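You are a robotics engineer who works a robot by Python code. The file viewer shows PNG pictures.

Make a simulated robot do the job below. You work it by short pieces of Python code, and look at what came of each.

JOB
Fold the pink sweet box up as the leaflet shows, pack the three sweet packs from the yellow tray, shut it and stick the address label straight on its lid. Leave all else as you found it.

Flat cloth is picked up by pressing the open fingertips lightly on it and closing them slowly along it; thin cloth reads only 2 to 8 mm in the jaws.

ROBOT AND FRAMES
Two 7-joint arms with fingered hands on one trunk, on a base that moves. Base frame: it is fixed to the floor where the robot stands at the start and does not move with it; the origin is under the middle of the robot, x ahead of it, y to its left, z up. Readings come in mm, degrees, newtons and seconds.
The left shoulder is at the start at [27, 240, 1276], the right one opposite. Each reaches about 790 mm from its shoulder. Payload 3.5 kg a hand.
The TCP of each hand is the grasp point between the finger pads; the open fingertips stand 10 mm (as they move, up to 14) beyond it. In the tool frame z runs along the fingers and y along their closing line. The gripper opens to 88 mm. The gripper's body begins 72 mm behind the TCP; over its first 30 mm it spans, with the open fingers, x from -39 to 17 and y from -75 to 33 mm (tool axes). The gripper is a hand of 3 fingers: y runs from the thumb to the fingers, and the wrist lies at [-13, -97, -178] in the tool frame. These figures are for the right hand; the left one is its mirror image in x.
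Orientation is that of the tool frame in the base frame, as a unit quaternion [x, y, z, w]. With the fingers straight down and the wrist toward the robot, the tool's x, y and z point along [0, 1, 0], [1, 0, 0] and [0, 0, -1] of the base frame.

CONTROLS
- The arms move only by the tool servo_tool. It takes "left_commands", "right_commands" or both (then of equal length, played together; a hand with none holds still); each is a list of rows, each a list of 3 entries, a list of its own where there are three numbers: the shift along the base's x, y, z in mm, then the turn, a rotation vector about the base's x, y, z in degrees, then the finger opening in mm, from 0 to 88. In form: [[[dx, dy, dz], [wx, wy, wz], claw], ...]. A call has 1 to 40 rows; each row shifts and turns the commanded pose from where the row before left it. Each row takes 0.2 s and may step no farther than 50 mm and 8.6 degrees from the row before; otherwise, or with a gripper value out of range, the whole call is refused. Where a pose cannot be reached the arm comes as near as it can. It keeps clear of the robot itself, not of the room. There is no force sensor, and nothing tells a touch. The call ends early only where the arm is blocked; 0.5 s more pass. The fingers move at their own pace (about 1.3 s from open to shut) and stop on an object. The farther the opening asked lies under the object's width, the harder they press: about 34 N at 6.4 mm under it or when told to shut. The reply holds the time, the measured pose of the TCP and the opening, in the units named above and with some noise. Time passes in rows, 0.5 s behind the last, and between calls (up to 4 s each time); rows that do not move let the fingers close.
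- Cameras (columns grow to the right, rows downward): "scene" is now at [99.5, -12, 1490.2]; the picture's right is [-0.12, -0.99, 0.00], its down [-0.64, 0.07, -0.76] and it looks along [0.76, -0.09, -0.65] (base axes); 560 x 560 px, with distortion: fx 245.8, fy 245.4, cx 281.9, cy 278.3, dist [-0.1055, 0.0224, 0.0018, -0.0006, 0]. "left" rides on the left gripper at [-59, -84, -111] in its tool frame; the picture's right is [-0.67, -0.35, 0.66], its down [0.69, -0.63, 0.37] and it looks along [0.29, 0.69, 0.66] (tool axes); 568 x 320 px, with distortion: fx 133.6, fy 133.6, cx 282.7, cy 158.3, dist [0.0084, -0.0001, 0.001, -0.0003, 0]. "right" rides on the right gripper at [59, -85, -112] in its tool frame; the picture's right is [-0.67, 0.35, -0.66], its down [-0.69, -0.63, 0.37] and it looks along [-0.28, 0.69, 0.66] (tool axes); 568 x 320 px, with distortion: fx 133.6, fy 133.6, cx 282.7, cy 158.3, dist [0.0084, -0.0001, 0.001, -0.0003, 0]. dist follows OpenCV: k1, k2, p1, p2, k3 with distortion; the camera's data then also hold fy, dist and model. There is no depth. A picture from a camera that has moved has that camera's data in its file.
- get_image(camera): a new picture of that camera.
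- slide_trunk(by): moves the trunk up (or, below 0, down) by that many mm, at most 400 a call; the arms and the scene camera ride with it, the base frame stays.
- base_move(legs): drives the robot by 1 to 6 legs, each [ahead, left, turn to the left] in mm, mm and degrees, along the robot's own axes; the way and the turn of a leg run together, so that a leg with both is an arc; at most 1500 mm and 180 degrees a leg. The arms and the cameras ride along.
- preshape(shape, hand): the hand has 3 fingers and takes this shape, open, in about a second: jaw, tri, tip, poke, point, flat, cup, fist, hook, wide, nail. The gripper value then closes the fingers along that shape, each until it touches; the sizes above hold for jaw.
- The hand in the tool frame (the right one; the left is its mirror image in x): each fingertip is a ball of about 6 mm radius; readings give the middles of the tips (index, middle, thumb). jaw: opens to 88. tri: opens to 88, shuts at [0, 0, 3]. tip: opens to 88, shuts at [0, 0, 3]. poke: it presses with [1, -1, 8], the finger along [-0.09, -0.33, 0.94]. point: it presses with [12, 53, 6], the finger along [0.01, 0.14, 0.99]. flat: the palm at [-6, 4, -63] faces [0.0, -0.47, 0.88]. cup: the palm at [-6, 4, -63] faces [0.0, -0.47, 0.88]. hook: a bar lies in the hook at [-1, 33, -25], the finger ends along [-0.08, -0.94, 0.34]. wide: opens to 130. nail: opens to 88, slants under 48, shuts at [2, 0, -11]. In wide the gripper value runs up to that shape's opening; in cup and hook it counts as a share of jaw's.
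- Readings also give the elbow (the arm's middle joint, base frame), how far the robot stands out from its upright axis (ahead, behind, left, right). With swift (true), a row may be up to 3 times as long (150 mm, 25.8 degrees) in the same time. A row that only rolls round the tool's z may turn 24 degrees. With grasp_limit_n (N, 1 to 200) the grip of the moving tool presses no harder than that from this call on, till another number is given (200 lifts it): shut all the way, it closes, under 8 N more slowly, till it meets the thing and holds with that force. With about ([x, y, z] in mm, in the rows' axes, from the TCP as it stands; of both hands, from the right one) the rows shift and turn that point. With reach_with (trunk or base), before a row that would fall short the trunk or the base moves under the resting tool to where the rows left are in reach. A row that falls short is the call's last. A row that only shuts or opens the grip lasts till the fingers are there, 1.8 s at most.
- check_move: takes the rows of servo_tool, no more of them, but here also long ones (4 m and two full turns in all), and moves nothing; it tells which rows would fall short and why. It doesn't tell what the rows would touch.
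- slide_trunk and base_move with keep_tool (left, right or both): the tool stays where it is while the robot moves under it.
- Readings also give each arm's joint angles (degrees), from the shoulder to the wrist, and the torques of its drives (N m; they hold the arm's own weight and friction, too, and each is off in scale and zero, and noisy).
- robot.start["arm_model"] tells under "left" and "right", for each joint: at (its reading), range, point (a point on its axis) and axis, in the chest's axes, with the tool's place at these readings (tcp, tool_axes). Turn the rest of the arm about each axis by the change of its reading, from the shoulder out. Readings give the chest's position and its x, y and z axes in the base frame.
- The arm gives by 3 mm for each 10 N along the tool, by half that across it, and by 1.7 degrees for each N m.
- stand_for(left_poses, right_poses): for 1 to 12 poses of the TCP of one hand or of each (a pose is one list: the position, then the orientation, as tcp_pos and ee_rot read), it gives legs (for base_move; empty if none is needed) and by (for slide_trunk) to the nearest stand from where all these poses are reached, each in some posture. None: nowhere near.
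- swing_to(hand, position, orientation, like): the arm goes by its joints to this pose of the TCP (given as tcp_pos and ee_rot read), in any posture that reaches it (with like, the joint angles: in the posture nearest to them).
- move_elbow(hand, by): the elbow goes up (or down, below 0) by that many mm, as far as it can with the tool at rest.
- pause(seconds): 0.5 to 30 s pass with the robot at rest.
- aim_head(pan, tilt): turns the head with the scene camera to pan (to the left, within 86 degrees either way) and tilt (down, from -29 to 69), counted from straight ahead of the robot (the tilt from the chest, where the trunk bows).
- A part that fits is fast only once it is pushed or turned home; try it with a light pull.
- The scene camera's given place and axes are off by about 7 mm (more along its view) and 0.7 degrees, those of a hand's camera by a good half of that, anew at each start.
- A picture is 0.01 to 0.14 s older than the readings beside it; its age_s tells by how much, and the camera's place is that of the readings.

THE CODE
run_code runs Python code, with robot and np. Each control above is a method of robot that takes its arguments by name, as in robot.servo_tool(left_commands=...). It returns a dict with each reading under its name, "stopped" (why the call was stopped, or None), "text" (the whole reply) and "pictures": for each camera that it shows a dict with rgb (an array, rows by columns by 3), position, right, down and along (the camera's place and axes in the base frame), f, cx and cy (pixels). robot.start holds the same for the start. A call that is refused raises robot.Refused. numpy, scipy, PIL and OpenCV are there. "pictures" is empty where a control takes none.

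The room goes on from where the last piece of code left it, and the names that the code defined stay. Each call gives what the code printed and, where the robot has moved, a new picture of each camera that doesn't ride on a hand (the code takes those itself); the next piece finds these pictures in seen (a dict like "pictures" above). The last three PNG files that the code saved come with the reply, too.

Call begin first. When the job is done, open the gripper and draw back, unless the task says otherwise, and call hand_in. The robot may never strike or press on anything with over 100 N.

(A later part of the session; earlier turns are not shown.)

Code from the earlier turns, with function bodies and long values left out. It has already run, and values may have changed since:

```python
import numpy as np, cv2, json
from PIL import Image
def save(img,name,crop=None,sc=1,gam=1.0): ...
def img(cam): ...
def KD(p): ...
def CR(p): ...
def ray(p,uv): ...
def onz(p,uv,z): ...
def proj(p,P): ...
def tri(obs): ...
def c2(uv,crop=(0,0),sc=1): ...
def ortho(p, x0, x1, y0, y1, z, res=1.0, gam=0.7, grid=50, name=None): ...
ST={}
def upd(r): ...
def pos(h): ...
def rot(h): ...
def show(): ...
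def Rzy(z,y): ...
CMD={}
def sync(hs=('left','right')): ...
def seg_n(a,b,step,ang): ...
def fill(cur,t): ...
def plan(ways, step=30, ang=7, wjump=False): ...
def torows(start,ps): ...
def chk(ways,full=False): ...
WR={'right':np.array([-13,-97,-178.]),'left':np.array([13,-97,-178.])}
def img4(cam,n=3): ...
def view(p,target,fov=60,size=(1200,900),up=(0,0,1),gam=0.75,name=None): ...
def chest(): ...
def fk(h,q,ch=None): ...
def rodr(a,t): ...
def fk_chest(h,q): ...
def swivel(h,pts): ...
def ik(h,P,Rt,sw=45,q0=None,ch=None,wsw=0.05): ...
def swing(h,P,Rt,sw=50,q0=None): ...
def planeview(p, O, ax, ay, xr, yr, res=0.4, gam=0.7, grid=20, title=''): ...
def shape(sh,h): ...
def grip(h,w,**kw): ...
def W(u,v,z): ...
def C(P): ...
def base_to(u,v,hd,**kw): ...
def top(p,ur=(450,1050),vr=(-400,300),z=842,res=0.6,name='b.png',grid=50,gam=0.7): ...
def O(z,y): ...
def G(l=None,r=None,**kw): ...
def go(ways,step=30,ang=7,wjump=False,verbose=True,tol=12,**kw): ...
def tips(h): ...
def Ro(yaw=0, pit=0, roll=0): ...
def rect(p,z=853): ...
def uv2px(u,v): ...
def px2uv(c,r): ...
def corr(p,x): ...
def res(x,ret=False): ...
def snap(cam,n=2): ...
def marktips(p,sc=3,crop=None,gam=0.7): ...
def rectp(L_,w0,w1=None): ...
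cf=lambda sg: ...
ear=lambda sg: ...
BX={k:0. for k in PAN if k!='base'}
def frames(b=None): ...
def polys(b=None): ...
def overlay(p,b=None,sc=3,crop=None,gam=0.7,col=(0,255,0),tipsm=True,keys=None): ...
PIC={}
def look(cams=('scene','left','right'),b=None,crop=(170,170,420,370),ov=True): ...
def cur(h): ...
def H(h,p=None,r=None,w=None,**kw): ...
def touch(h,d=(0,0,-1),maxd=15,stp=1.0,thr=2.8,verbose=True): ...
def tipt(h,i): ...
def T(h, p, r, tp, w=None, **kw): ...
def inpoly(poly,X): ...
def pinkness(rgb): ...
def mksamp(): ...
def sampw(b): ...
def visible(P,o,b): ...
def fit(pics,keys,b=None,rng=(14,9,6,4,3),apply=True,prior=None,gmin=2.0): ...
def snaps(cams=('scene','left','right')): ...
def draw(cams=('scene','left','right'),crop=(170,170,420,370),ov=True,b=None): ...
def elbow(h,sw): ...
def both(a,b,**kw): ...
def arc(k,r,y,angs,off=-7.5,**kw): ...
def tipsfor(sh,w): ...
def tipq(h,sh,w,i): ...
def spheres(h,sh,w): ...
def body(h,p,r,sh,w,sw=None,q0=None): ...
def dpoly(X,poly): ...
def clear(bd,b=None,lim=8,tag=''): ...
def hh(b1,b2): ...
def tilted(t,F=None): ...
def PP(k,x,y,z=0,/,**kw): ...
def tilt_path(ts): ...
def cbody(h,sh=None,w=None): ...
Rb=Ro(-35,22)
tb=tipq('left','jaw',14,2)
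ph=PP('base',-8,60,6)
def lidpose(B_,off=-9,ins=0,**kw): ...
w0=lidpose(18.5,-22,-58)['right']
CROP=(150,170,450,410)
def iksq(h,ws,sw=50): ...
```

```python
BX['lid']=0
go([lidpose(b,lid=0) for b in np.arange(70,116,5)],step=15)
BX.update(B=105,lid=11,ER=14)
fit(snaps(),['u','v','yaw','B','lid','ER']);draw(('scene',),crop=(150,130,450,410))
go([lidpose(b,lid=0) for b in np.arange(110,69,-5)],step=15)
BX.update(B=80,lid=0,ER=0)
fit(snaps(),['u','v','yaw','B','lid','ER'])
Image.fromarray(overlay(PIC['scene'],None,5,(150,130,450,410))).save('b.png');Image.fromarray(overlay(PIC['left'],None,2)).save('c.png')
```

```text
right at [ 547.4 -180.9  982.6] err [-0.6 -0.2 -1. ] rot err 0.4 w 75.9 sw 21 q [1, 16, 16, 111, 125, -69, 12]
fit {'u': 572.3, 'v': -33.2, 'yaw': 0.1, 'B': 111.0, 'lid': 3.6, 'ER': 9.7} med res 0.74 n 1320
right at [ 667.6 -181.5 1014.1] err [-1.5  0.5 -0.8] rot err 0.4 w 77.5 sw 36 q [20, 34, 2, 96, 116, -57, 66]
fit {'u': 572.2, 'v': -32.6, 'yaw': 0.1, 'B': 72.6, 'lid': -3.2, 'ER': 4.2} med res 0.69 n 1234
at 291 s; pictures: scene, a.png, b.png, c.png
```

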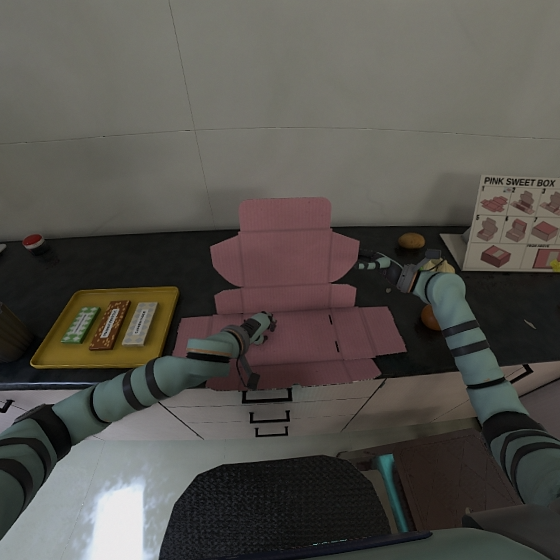

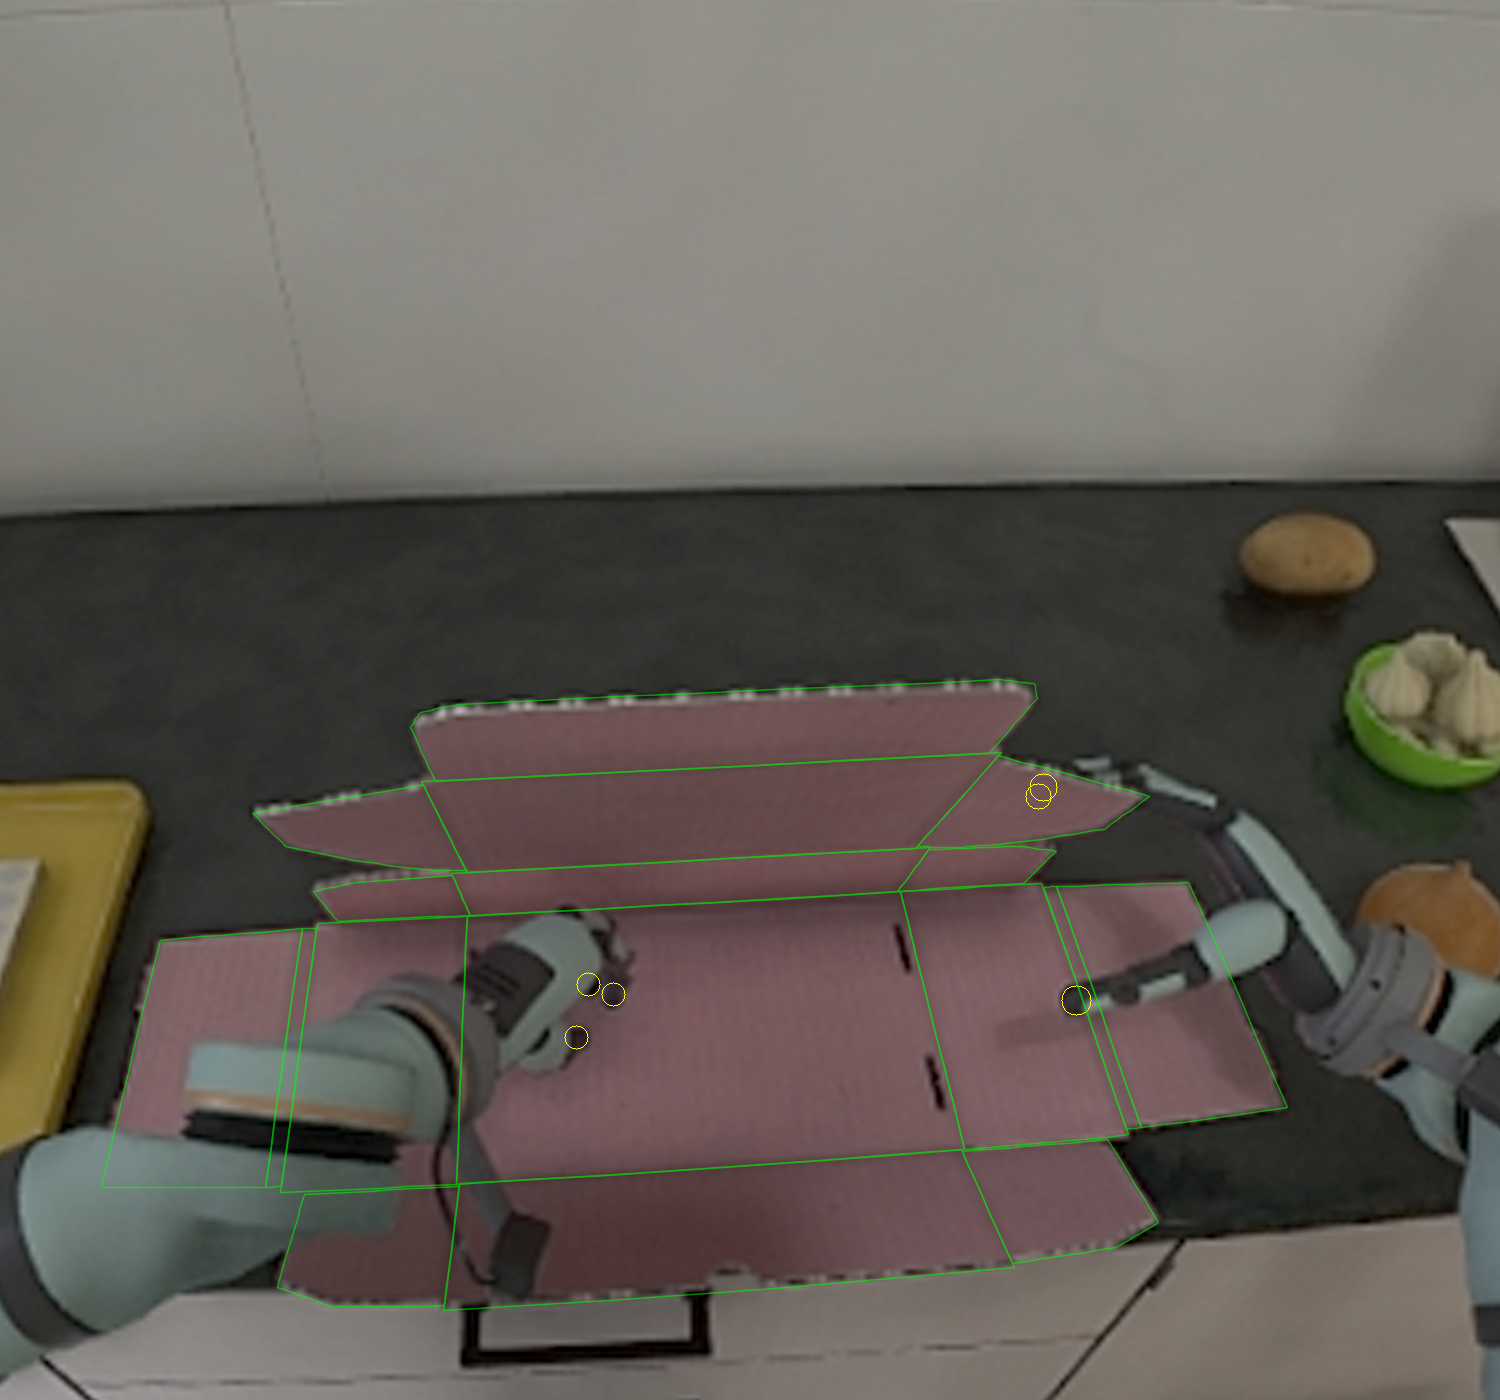

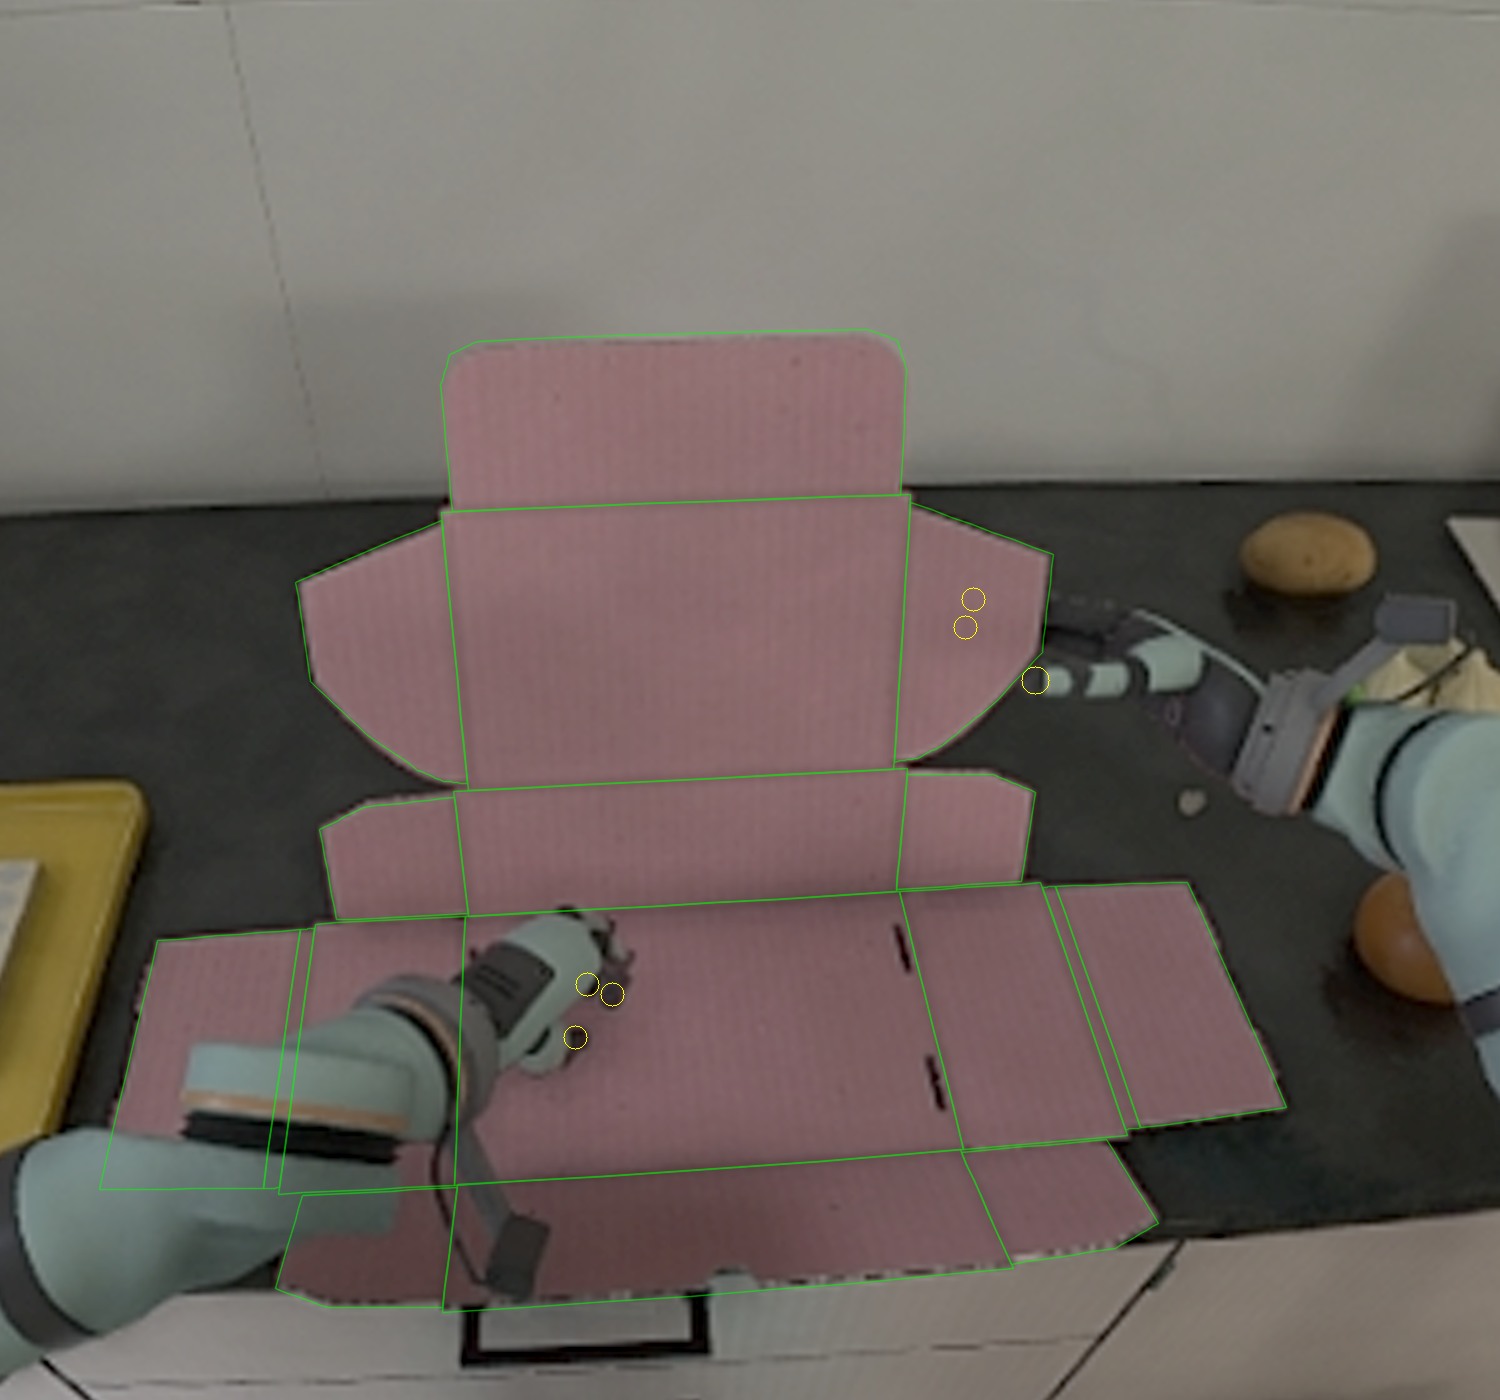

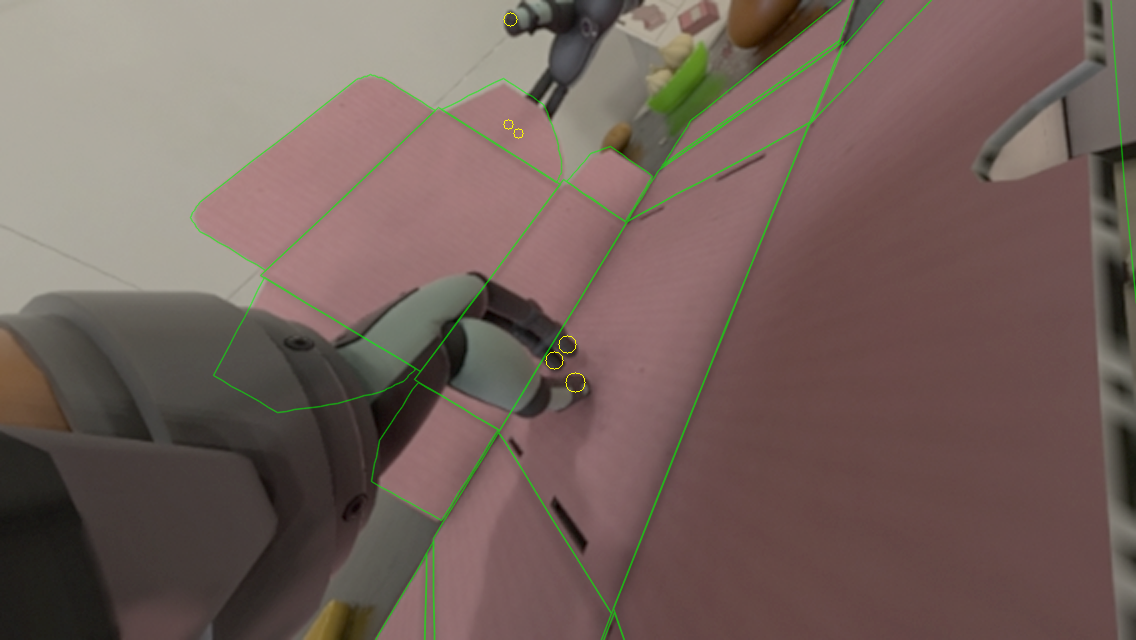

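```python
go([lidpose(b,lid=0) for b in np.arange(65,44,-5)],step=15)
BX.update(B=65,lid=-2,ER=0)
fit(snaps(),['u','v','yaw','B','lid','ER'])
upd(robot.pause(seconds=10))
fit(snaps(),['u','v','yaw','B','lid','ER','F']);draw(('scene',),crop=(150,130,450,410))
```

```text
right at [ 734.  -180.4  987.4] err [-1.   0.1 -3.2] rot err 0.2 w 77.5 sw 44 q [30, 39, -9, 85, 110, -51, 95]
fit {'u': 572.1, 'v': -32.5, 'yaw': 0.2, 'B': 64.5, 'lid': -0.9, 'ER': 3.1} med res 0.74 n 1247
fit {'u': 571.9, 'v': -32.5, 'yaw': 0.2, 'B': 63.6, 'lid': 0.2, 'ER': 3.5, 'F': 29.6} med res 0.70 n 1243
at 302 s; pictures: scene, a.png
```

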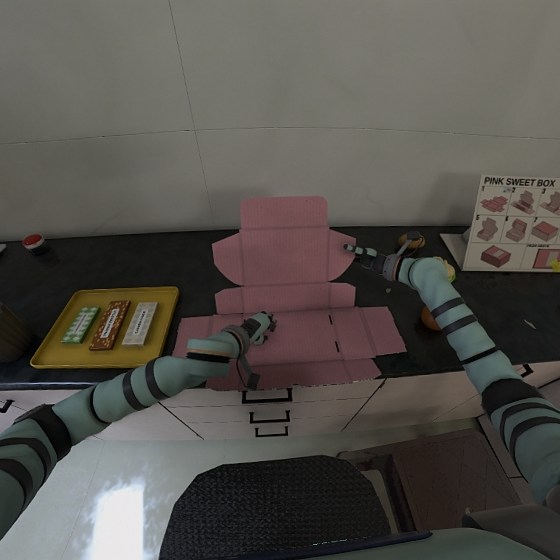

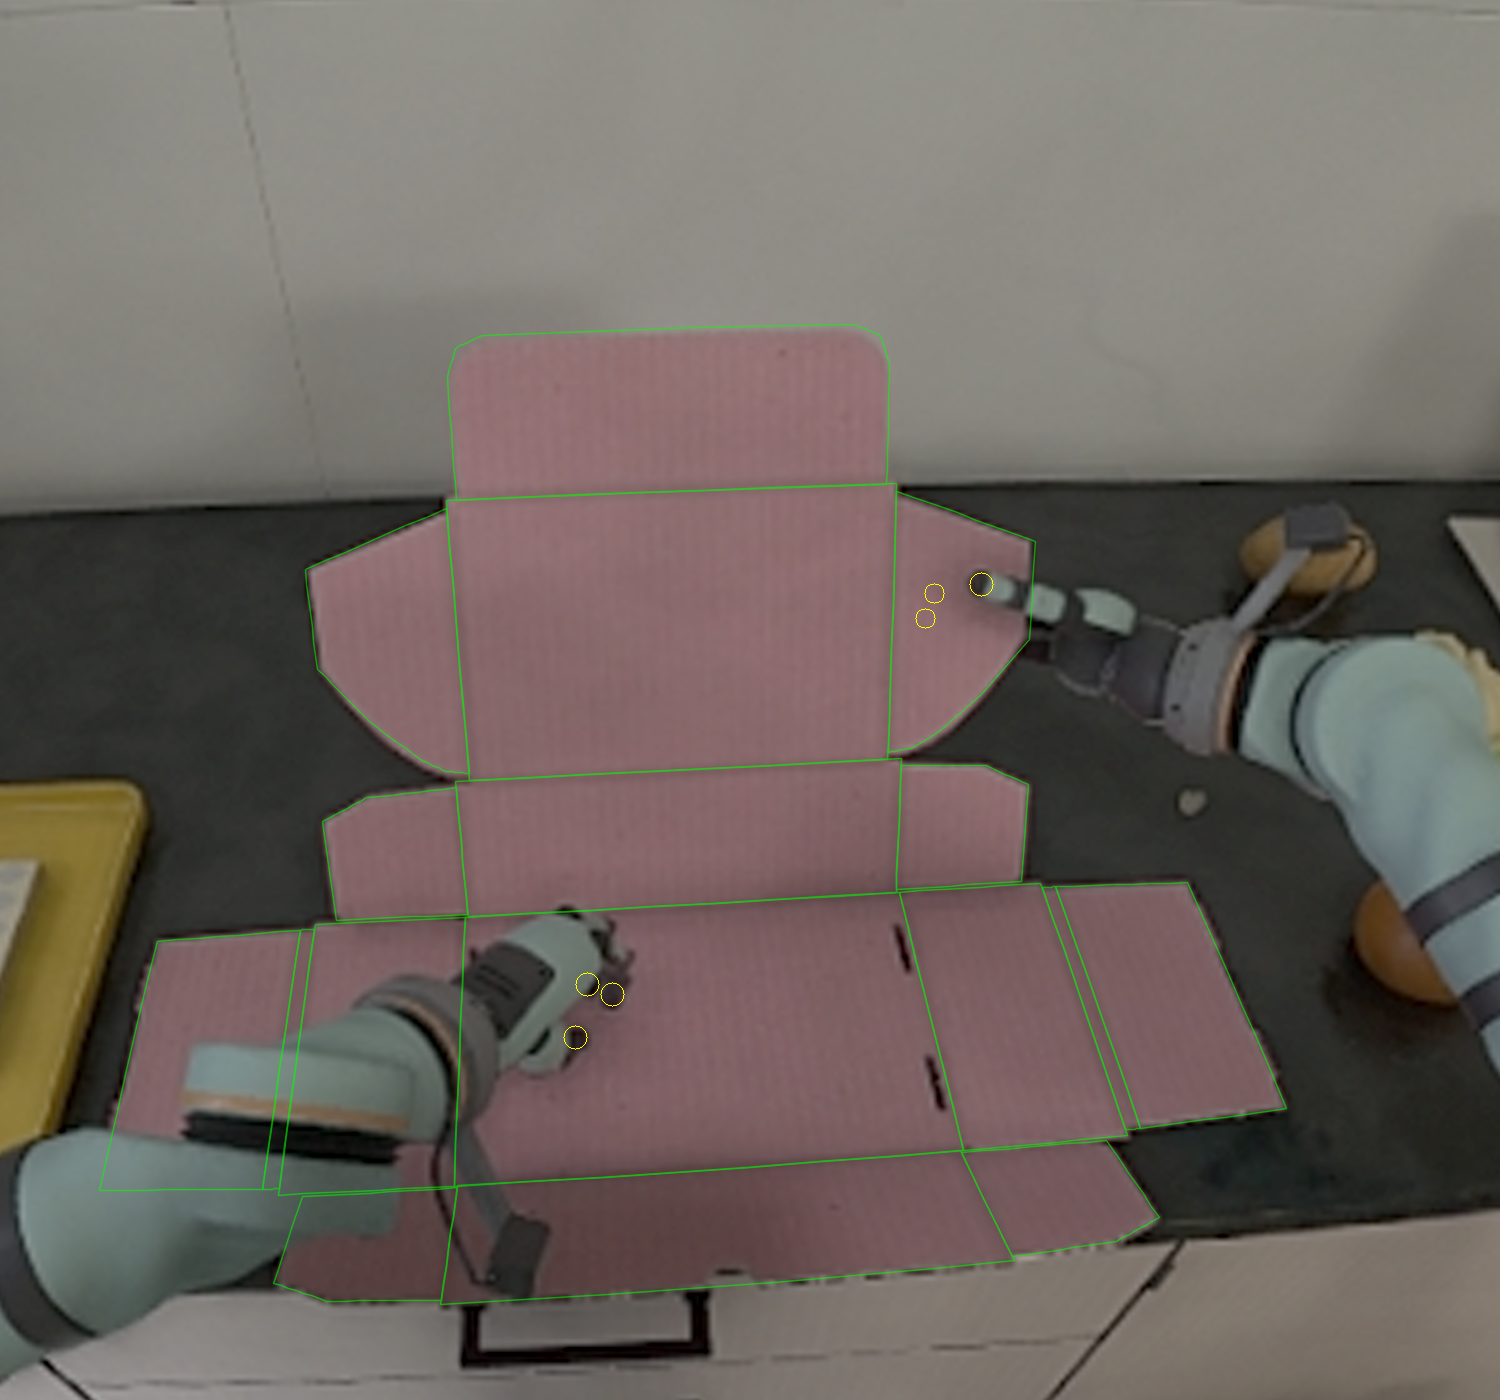

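```python
BX.update(B=64,lid=0,ER=3,F=29.5)
Rl2=Ro(-90,8);tl=tipq('left','flat',0,1);ph=PP('base',-22,80,4);wl=T('left',ph,Rl2,tl)['left']
bl=body('left',wl[0],Rl2,'flat',0,sw=55)
for B_ in(64,135,145,150): clear(bl,{**BX,'B':B_,'lid':5},22,'L%d'%B_)
print(C(wl[0]+Rl2.apply(WR['left'])))
def lidpose2(B_,off=-9,ins=0):
    M,t=frames({**BX,'B':B_,'lid':0})['lid'];Bo=np.radians(min(B_,92));dn=np.radians(np.interp(B_,[70,130],[0,22]))
    ya=np.radians(np.interp(B_,[45,90],[20,0]))
    z=np.array([np.sin(ya)*np.cos(Bo),np.cos(ya)*np.cos(dn),np.sin(ya)*np.sin(Bo)-np.sin(dn)]);Rr_=O(z,[np.sin(Bo),0,-np.cos(Bo)])
    return T('right',t+M@np.array([80,-143+ins,off]),Rr_,tipq('right','jaw',76,(0,1)))
for B_ in(64,90,120,135,150):
    w=lidpose2(B_)['right'];br=body('right',w[0],w[1],'jaw',76,sw=45);clear(br,{**BX,'B':B_},20,'R%d'%B_)
chk([T('left',ph+[0,0,50],Rl2,tl),T('left',ph,Rl2,tl)]);chk([lidpose2(b) for b in(50,70,90,120,150)])
```

```text
L64 midtip-base:-2 midtip-table:2 idxtip-base:3 idxtip-table:6 mid-base:13 mid-table:17 thumbtip-FL:17 idx-base:17
L135 midtip-base:-2 midtip-table:2 idxtip-base:3 idxtip-table:6 mid-base:13 palm-EL:15 mid-table:17 thumbtip-FL:17
L145 midtip-base:-2 palm-EL:-2 midtip-table:2 idxtip-base:3 idxtip-table:6 mid-EL:7 thumb-EL:13 mid-base:13
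L150 palm-EL:-11 mid-EL:-3 midtip-base:-2 midtip-table:2 thumb-EL:2 idxtip-base:3 idx-EL:4 idxtip-table:6
[554.  249.8 996.7]
R64 idx-ER:2 midtip-ER:2 idxtip-ER:2 mid-ER:9
R90 idx-ER:0 idxtip-ER:2 midtip-ER:2 mid-ER:10
R120 midtip-ER:-1 idxtip-ER:5 mid-ER:9 idx-ER:9 palm-ER:17
R135 midtip-ER:-2 idxtip-ER:6 mid-ER:9 idx-ER:13
R150 midtip-ER:-4 idxtip-ER:7 mid-ER:7 idx-ER:15
every row is in reach
left fingertips at the last pose, as now bent (base frame): [[546.0, 35.0, 831.0], [560.0, 33.0, 830.0], [555.0, 60.0, 829.0]]
every row is in reach
right fingertips at the last pose, as now bent (base frame): [[483.0, -245.0, 944.0], [483.0, -251.0, 931.0], [395.0, -236.0, 937.0]]
at 302 s; pictures: scene
```

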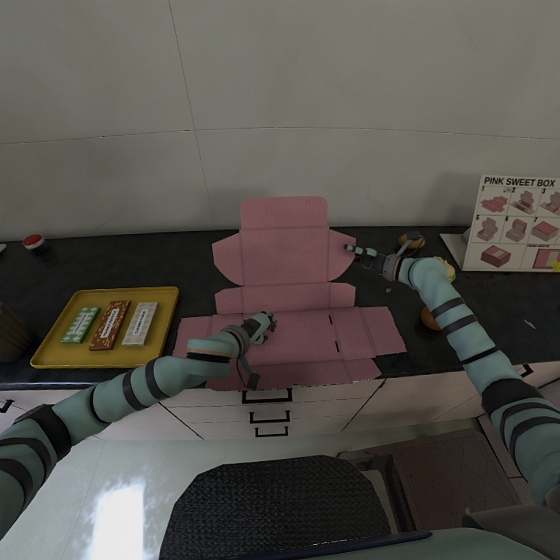

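```python
Rl2=Ro(-88,17);ph=PP('base',-26,98,4);wl=T('left',ph,Rl2,tl)['left']
bl=body('left',wl[0],Rl2,'flat',0,sw=55)
for B_ in(145,150): clear(bl,{**BX,'B':B_,'lid':5},22,'L%d'%B_)
go(H('left',cur('left')+[0,0,25]),step=8)
go(H('left',[530,110,950],Ro(-60,15)))
shape('flat','left');print(ST['left_fingertips'])
tl=tipt('left',1)
go([T('left',ph+[0,0,50],Rl2,tl),T('left',ph+[0,0,5],Rl2,tl)],step=15)
touch('left',thr=4,maxd=14,stp=1.5)
clear(cbody('left'),{**BX,'B':145},20)
fit(snaps(),['u','v','yaw','B','lid']);draw(('scene','left'),crop=(130,170,450,430))
```

```text
L145 midtip-base:-2 midtip-table:2 idxtip-base:2 idxtip-table:5 thumbtip-FL:8 idxtip-L:8 midtip-L:10 mid-base:11
L150 midtip-base:-2 midtip-table:2 idxtip-base:2 idxtip-table:5 thumbtip-FL:8 idxtip-L:8 midtip-L:10 palm-EL:10
left at [573.6  20.2 884.3] err [-1.1 -0.3 -1.4] rot err 0.2 w 12.9 sw 53 q [38, 33, -54, 120, 27, -69, 64]
left at [528.1 110.  946.8] err [-1.9 -0.  -3.2] rot err 0.5 w 12.9 sw 85 q [52, 67, -57, 131, 69, -44, 31]
[[-9.8, 77.6, -18.3], [8.9, 85.4, -12.2], [-38.8, 44.1, -38.0]]
left at [534.7 144.3 825. ] err [ 0.7  1.2 -0.9] rot err 0.4 w 80.5 sw 85 q [43, 58, -59, 101, 126, -47, -56]
left touch [(-1.8, 862.8, 9.6), (-1.8, 861.3, 9.8), (-0.8, 860.8, 9.9), (-2.0, 858.1, 9.9), (-1.6, 857.0, 9.7), (-0.2, 859.5, 9.3), (-1.3, 857.5, 9.3), (0.3, 857.6, 8.6), (0.3, 857.2, 8.3)] 
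 tips [[527.1, 71.8, 857.6], [545.5, 62.4, 857.2], [499.9, 107.7, 865.7]] cmd [534.  143.2 812.4]
 midtip-table:-7 idxtip-base:-6 midtip-base:-5 idxtip-table:-3 thumbtip-FL:-0 idxtip-L:1 mid-L:2 mid-base:2
fit {'u': 572.0, 'v': -32.7, 'yaw': 0.2, 'B': 64.7, 'lid': -1.4} med res 0.75 n 1409
at 314 s; pictures: scene, a.png, b.png
```

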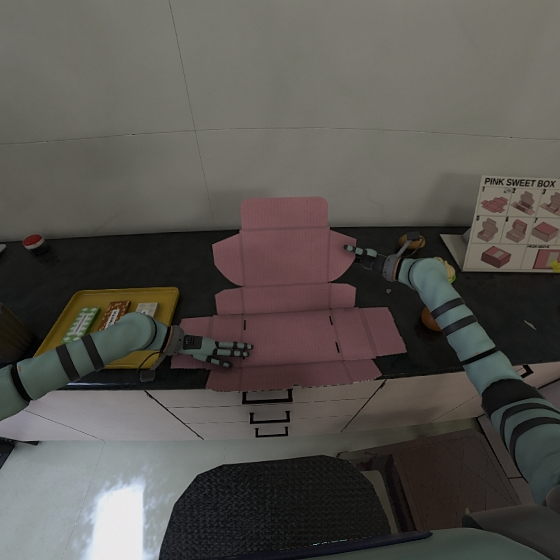

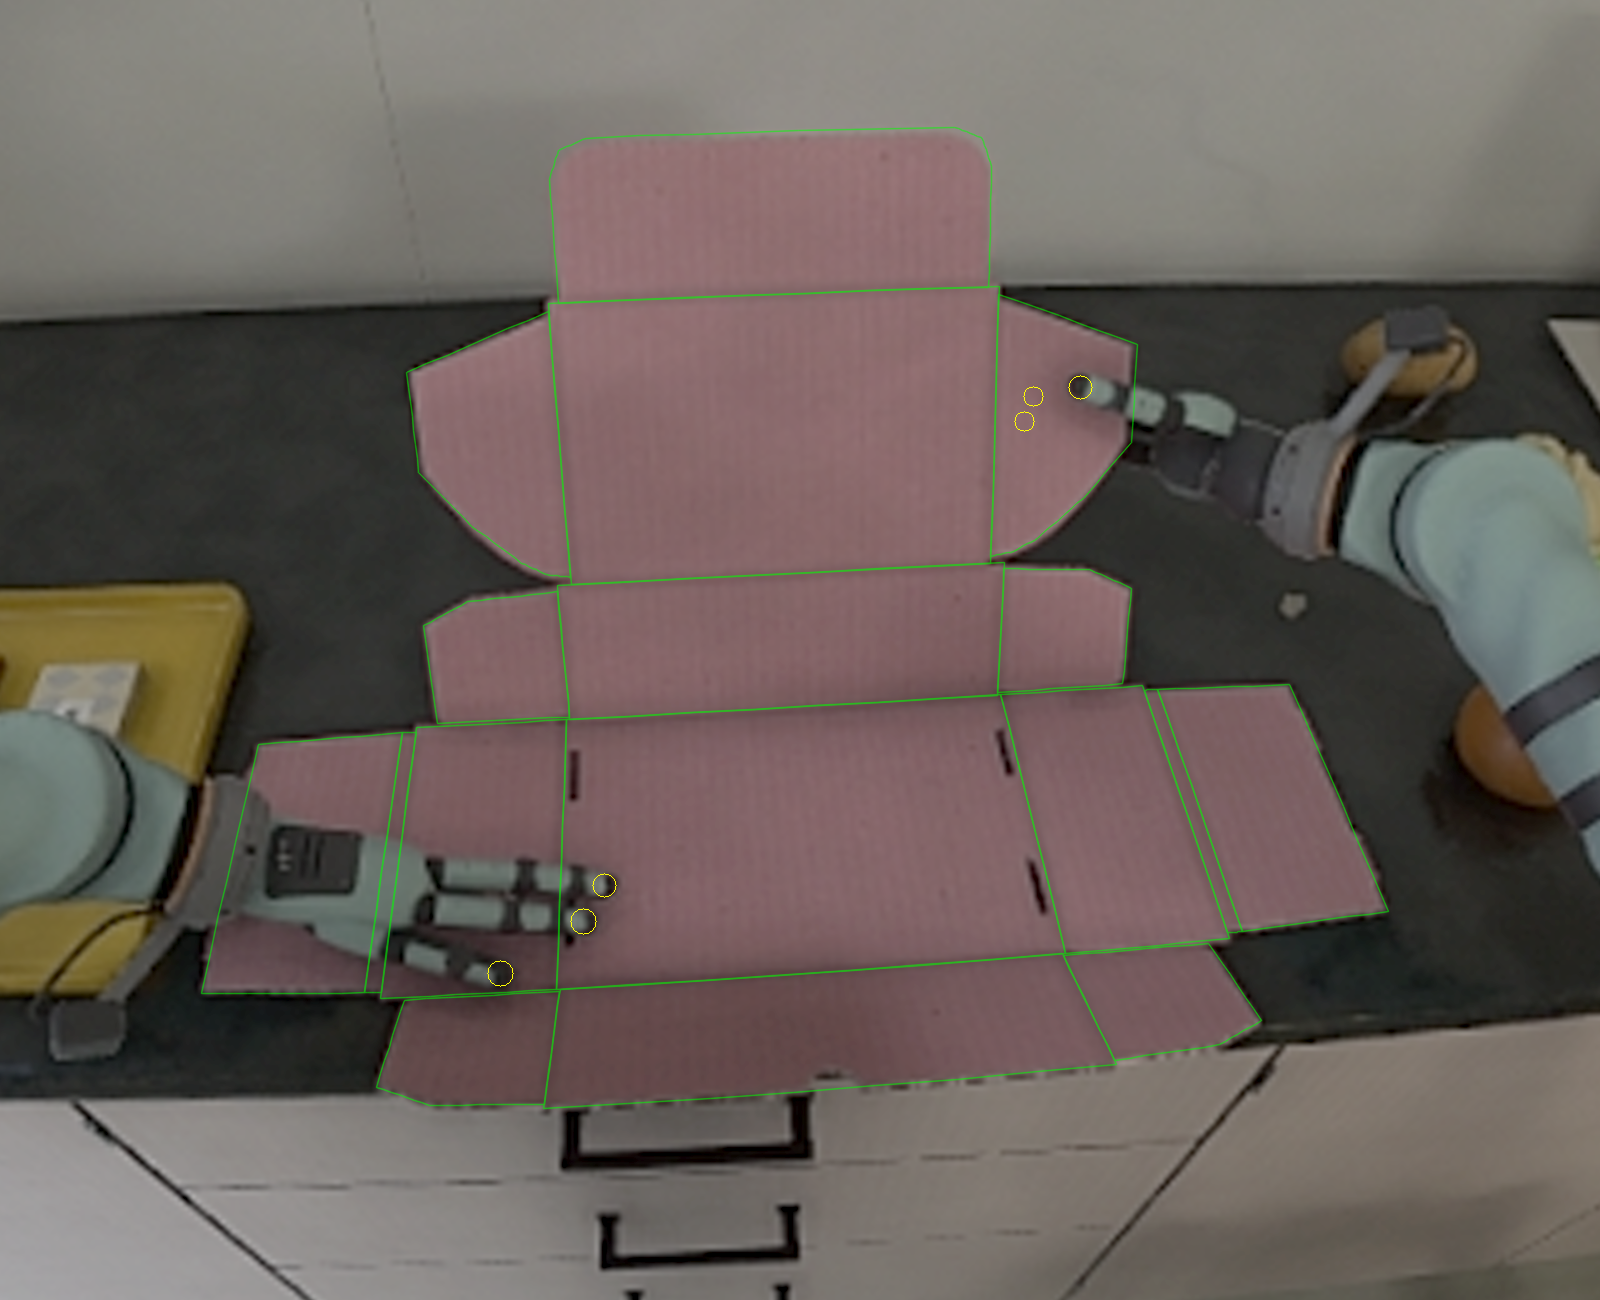

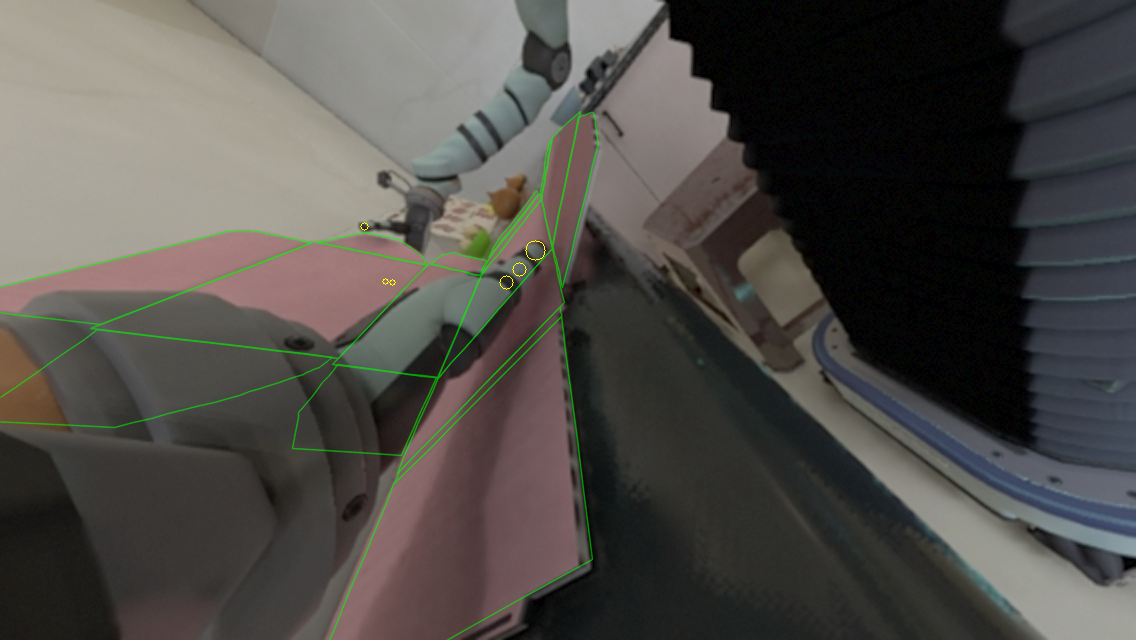

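```python
wr=CMD['left'][0]+Rl2.apply(WR['left']);Rl3=Ro(-88,14.5)
go({'left':(wr-Rl3.apply(WR['left']),Rl3)});print(tips('left'),ST['left_joint torques'])
go([lidpose2(b) for b in np.arange(50,111,5)],step=15)
BX.update(B=106,lid=5,ER=10);fit(snaps(),['u','v','yaw','B','lid','ER'])
if abs(BX['yaw'])<3 and abs(BX['u']-572)<8:
    go([lidpose2(b) for b in np.arange(115,136,5)],step=15)
    BX.update(B=131,lid=5,ER=10);fit(snaps(),['u','v','yaw','B','lid','ER'])
draw(crop=(130,170,450,430))
```

```text
left at [533.7 147.  809. ] err [-0.1 -2.5  2.8] rot err 1.4 w 0.0 sw 86 q [43, 57, -61, 99, 125, -47, -57]
[[527.2  72.6 855.5]
 [545.8  63.8 854.8]
 [500.7 110.  861.1]] [5.65, 7.92, 2.7, -1.4, -1.58, -0.86, -0.18]
right at [ 556.6 -178.1 1003.1] err [-1.4  0.  -2.7] rot err 0.3 w 76.7 sw 41 q [3, 37, 8, 120, 107, -59, 51]
fit {'u': 572.9, 'v': -32.8, 'yaw': 0.0, 'B': 109.6, 'lid': -0.3, 'ER': 6.6} med res 0.67 n 1561
right at [ 498.3 -177.   971.2] err [-0.5  1.2 -1.6] rot err 0.2 w 76.9 sw 45 q [-8, 37, 9, 130, 102, -60, 48]
fit {'u': 571.7, 'v': -32.2, 'yaw': -0.2, 'B': 133.2, 'lid': 3.0, 'ER': 5.2} med res 0.89 n 1550
at 320 s; pictures: scene, a.png, b.png, c.png
```

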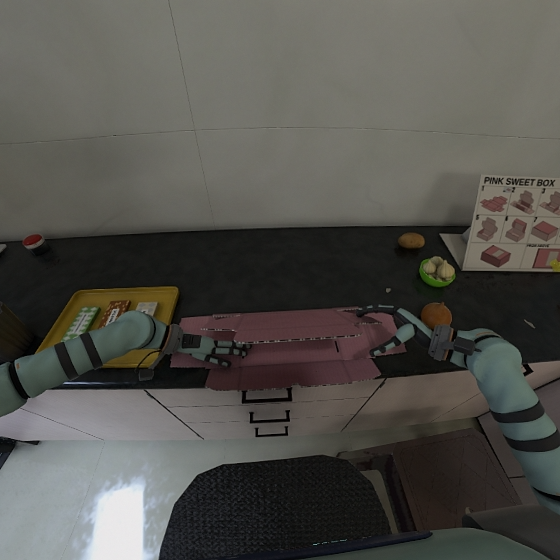

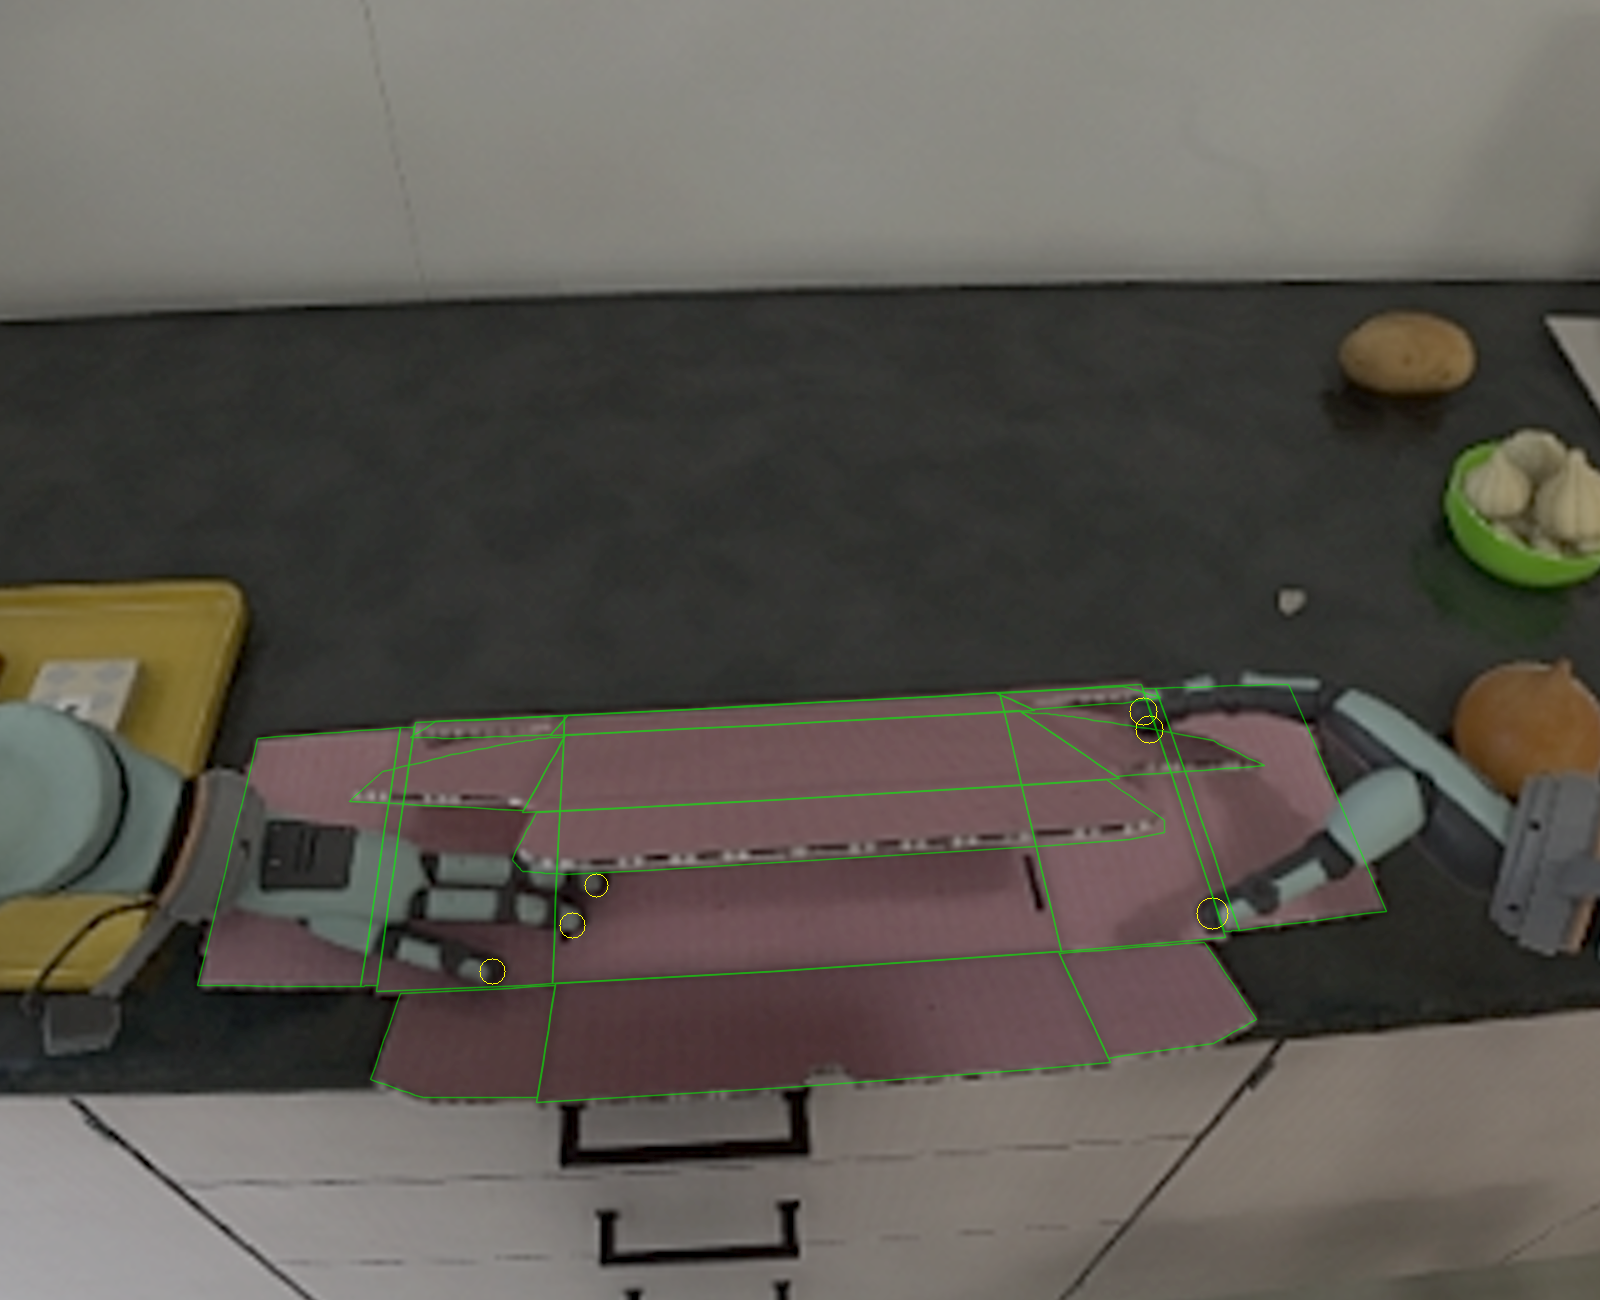

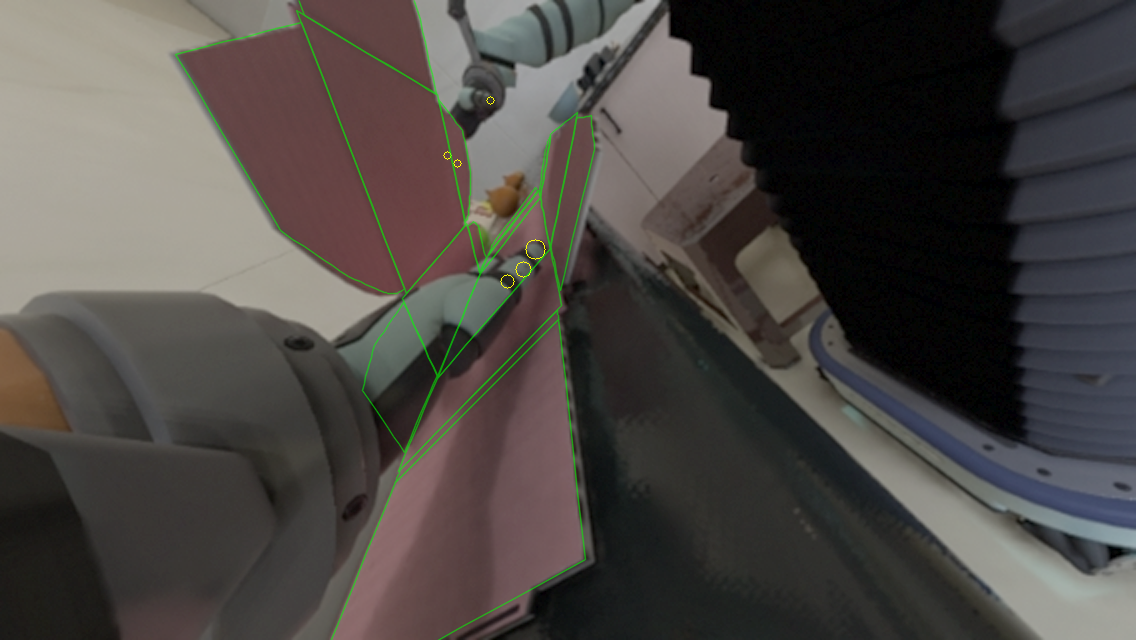

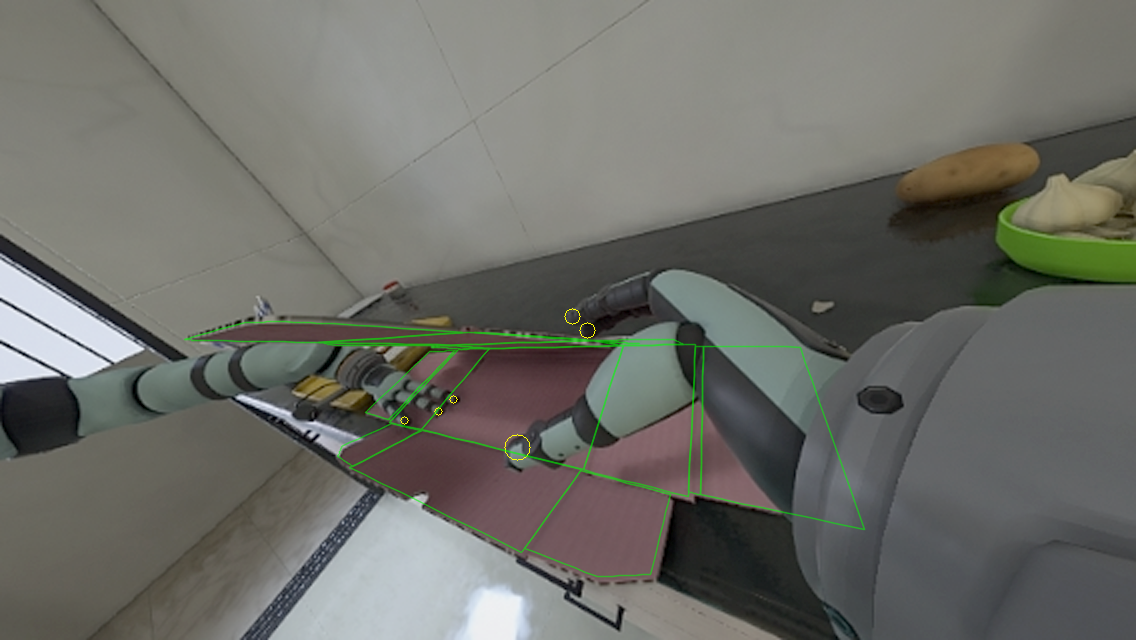

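```python
go([lidpose2(b) for b in np.arange(130,64,-5)],step=20)
BX.update(B=80,lid=0,ER=3);fit(snaps(),['u','v','yaw','B','lid','ER']);draw(('scene',),crop=(130,170,450,430))
```

```text
right at [ 680.1 -177.8 1010.5] err [-1.6  1.  -1.8] rot err 0.3 w 76.2 sw 39 q [22, 36, -1, 94, 115, -55, 72]
fit {'u': 571.5, 'v': -33.2, 'yaw': -0.0, 'B': 84.4, 'lid': 2.1, 'ER': 4.0} med res 0.71 n 1450
at 323 s; pictures: scene, a.png
```

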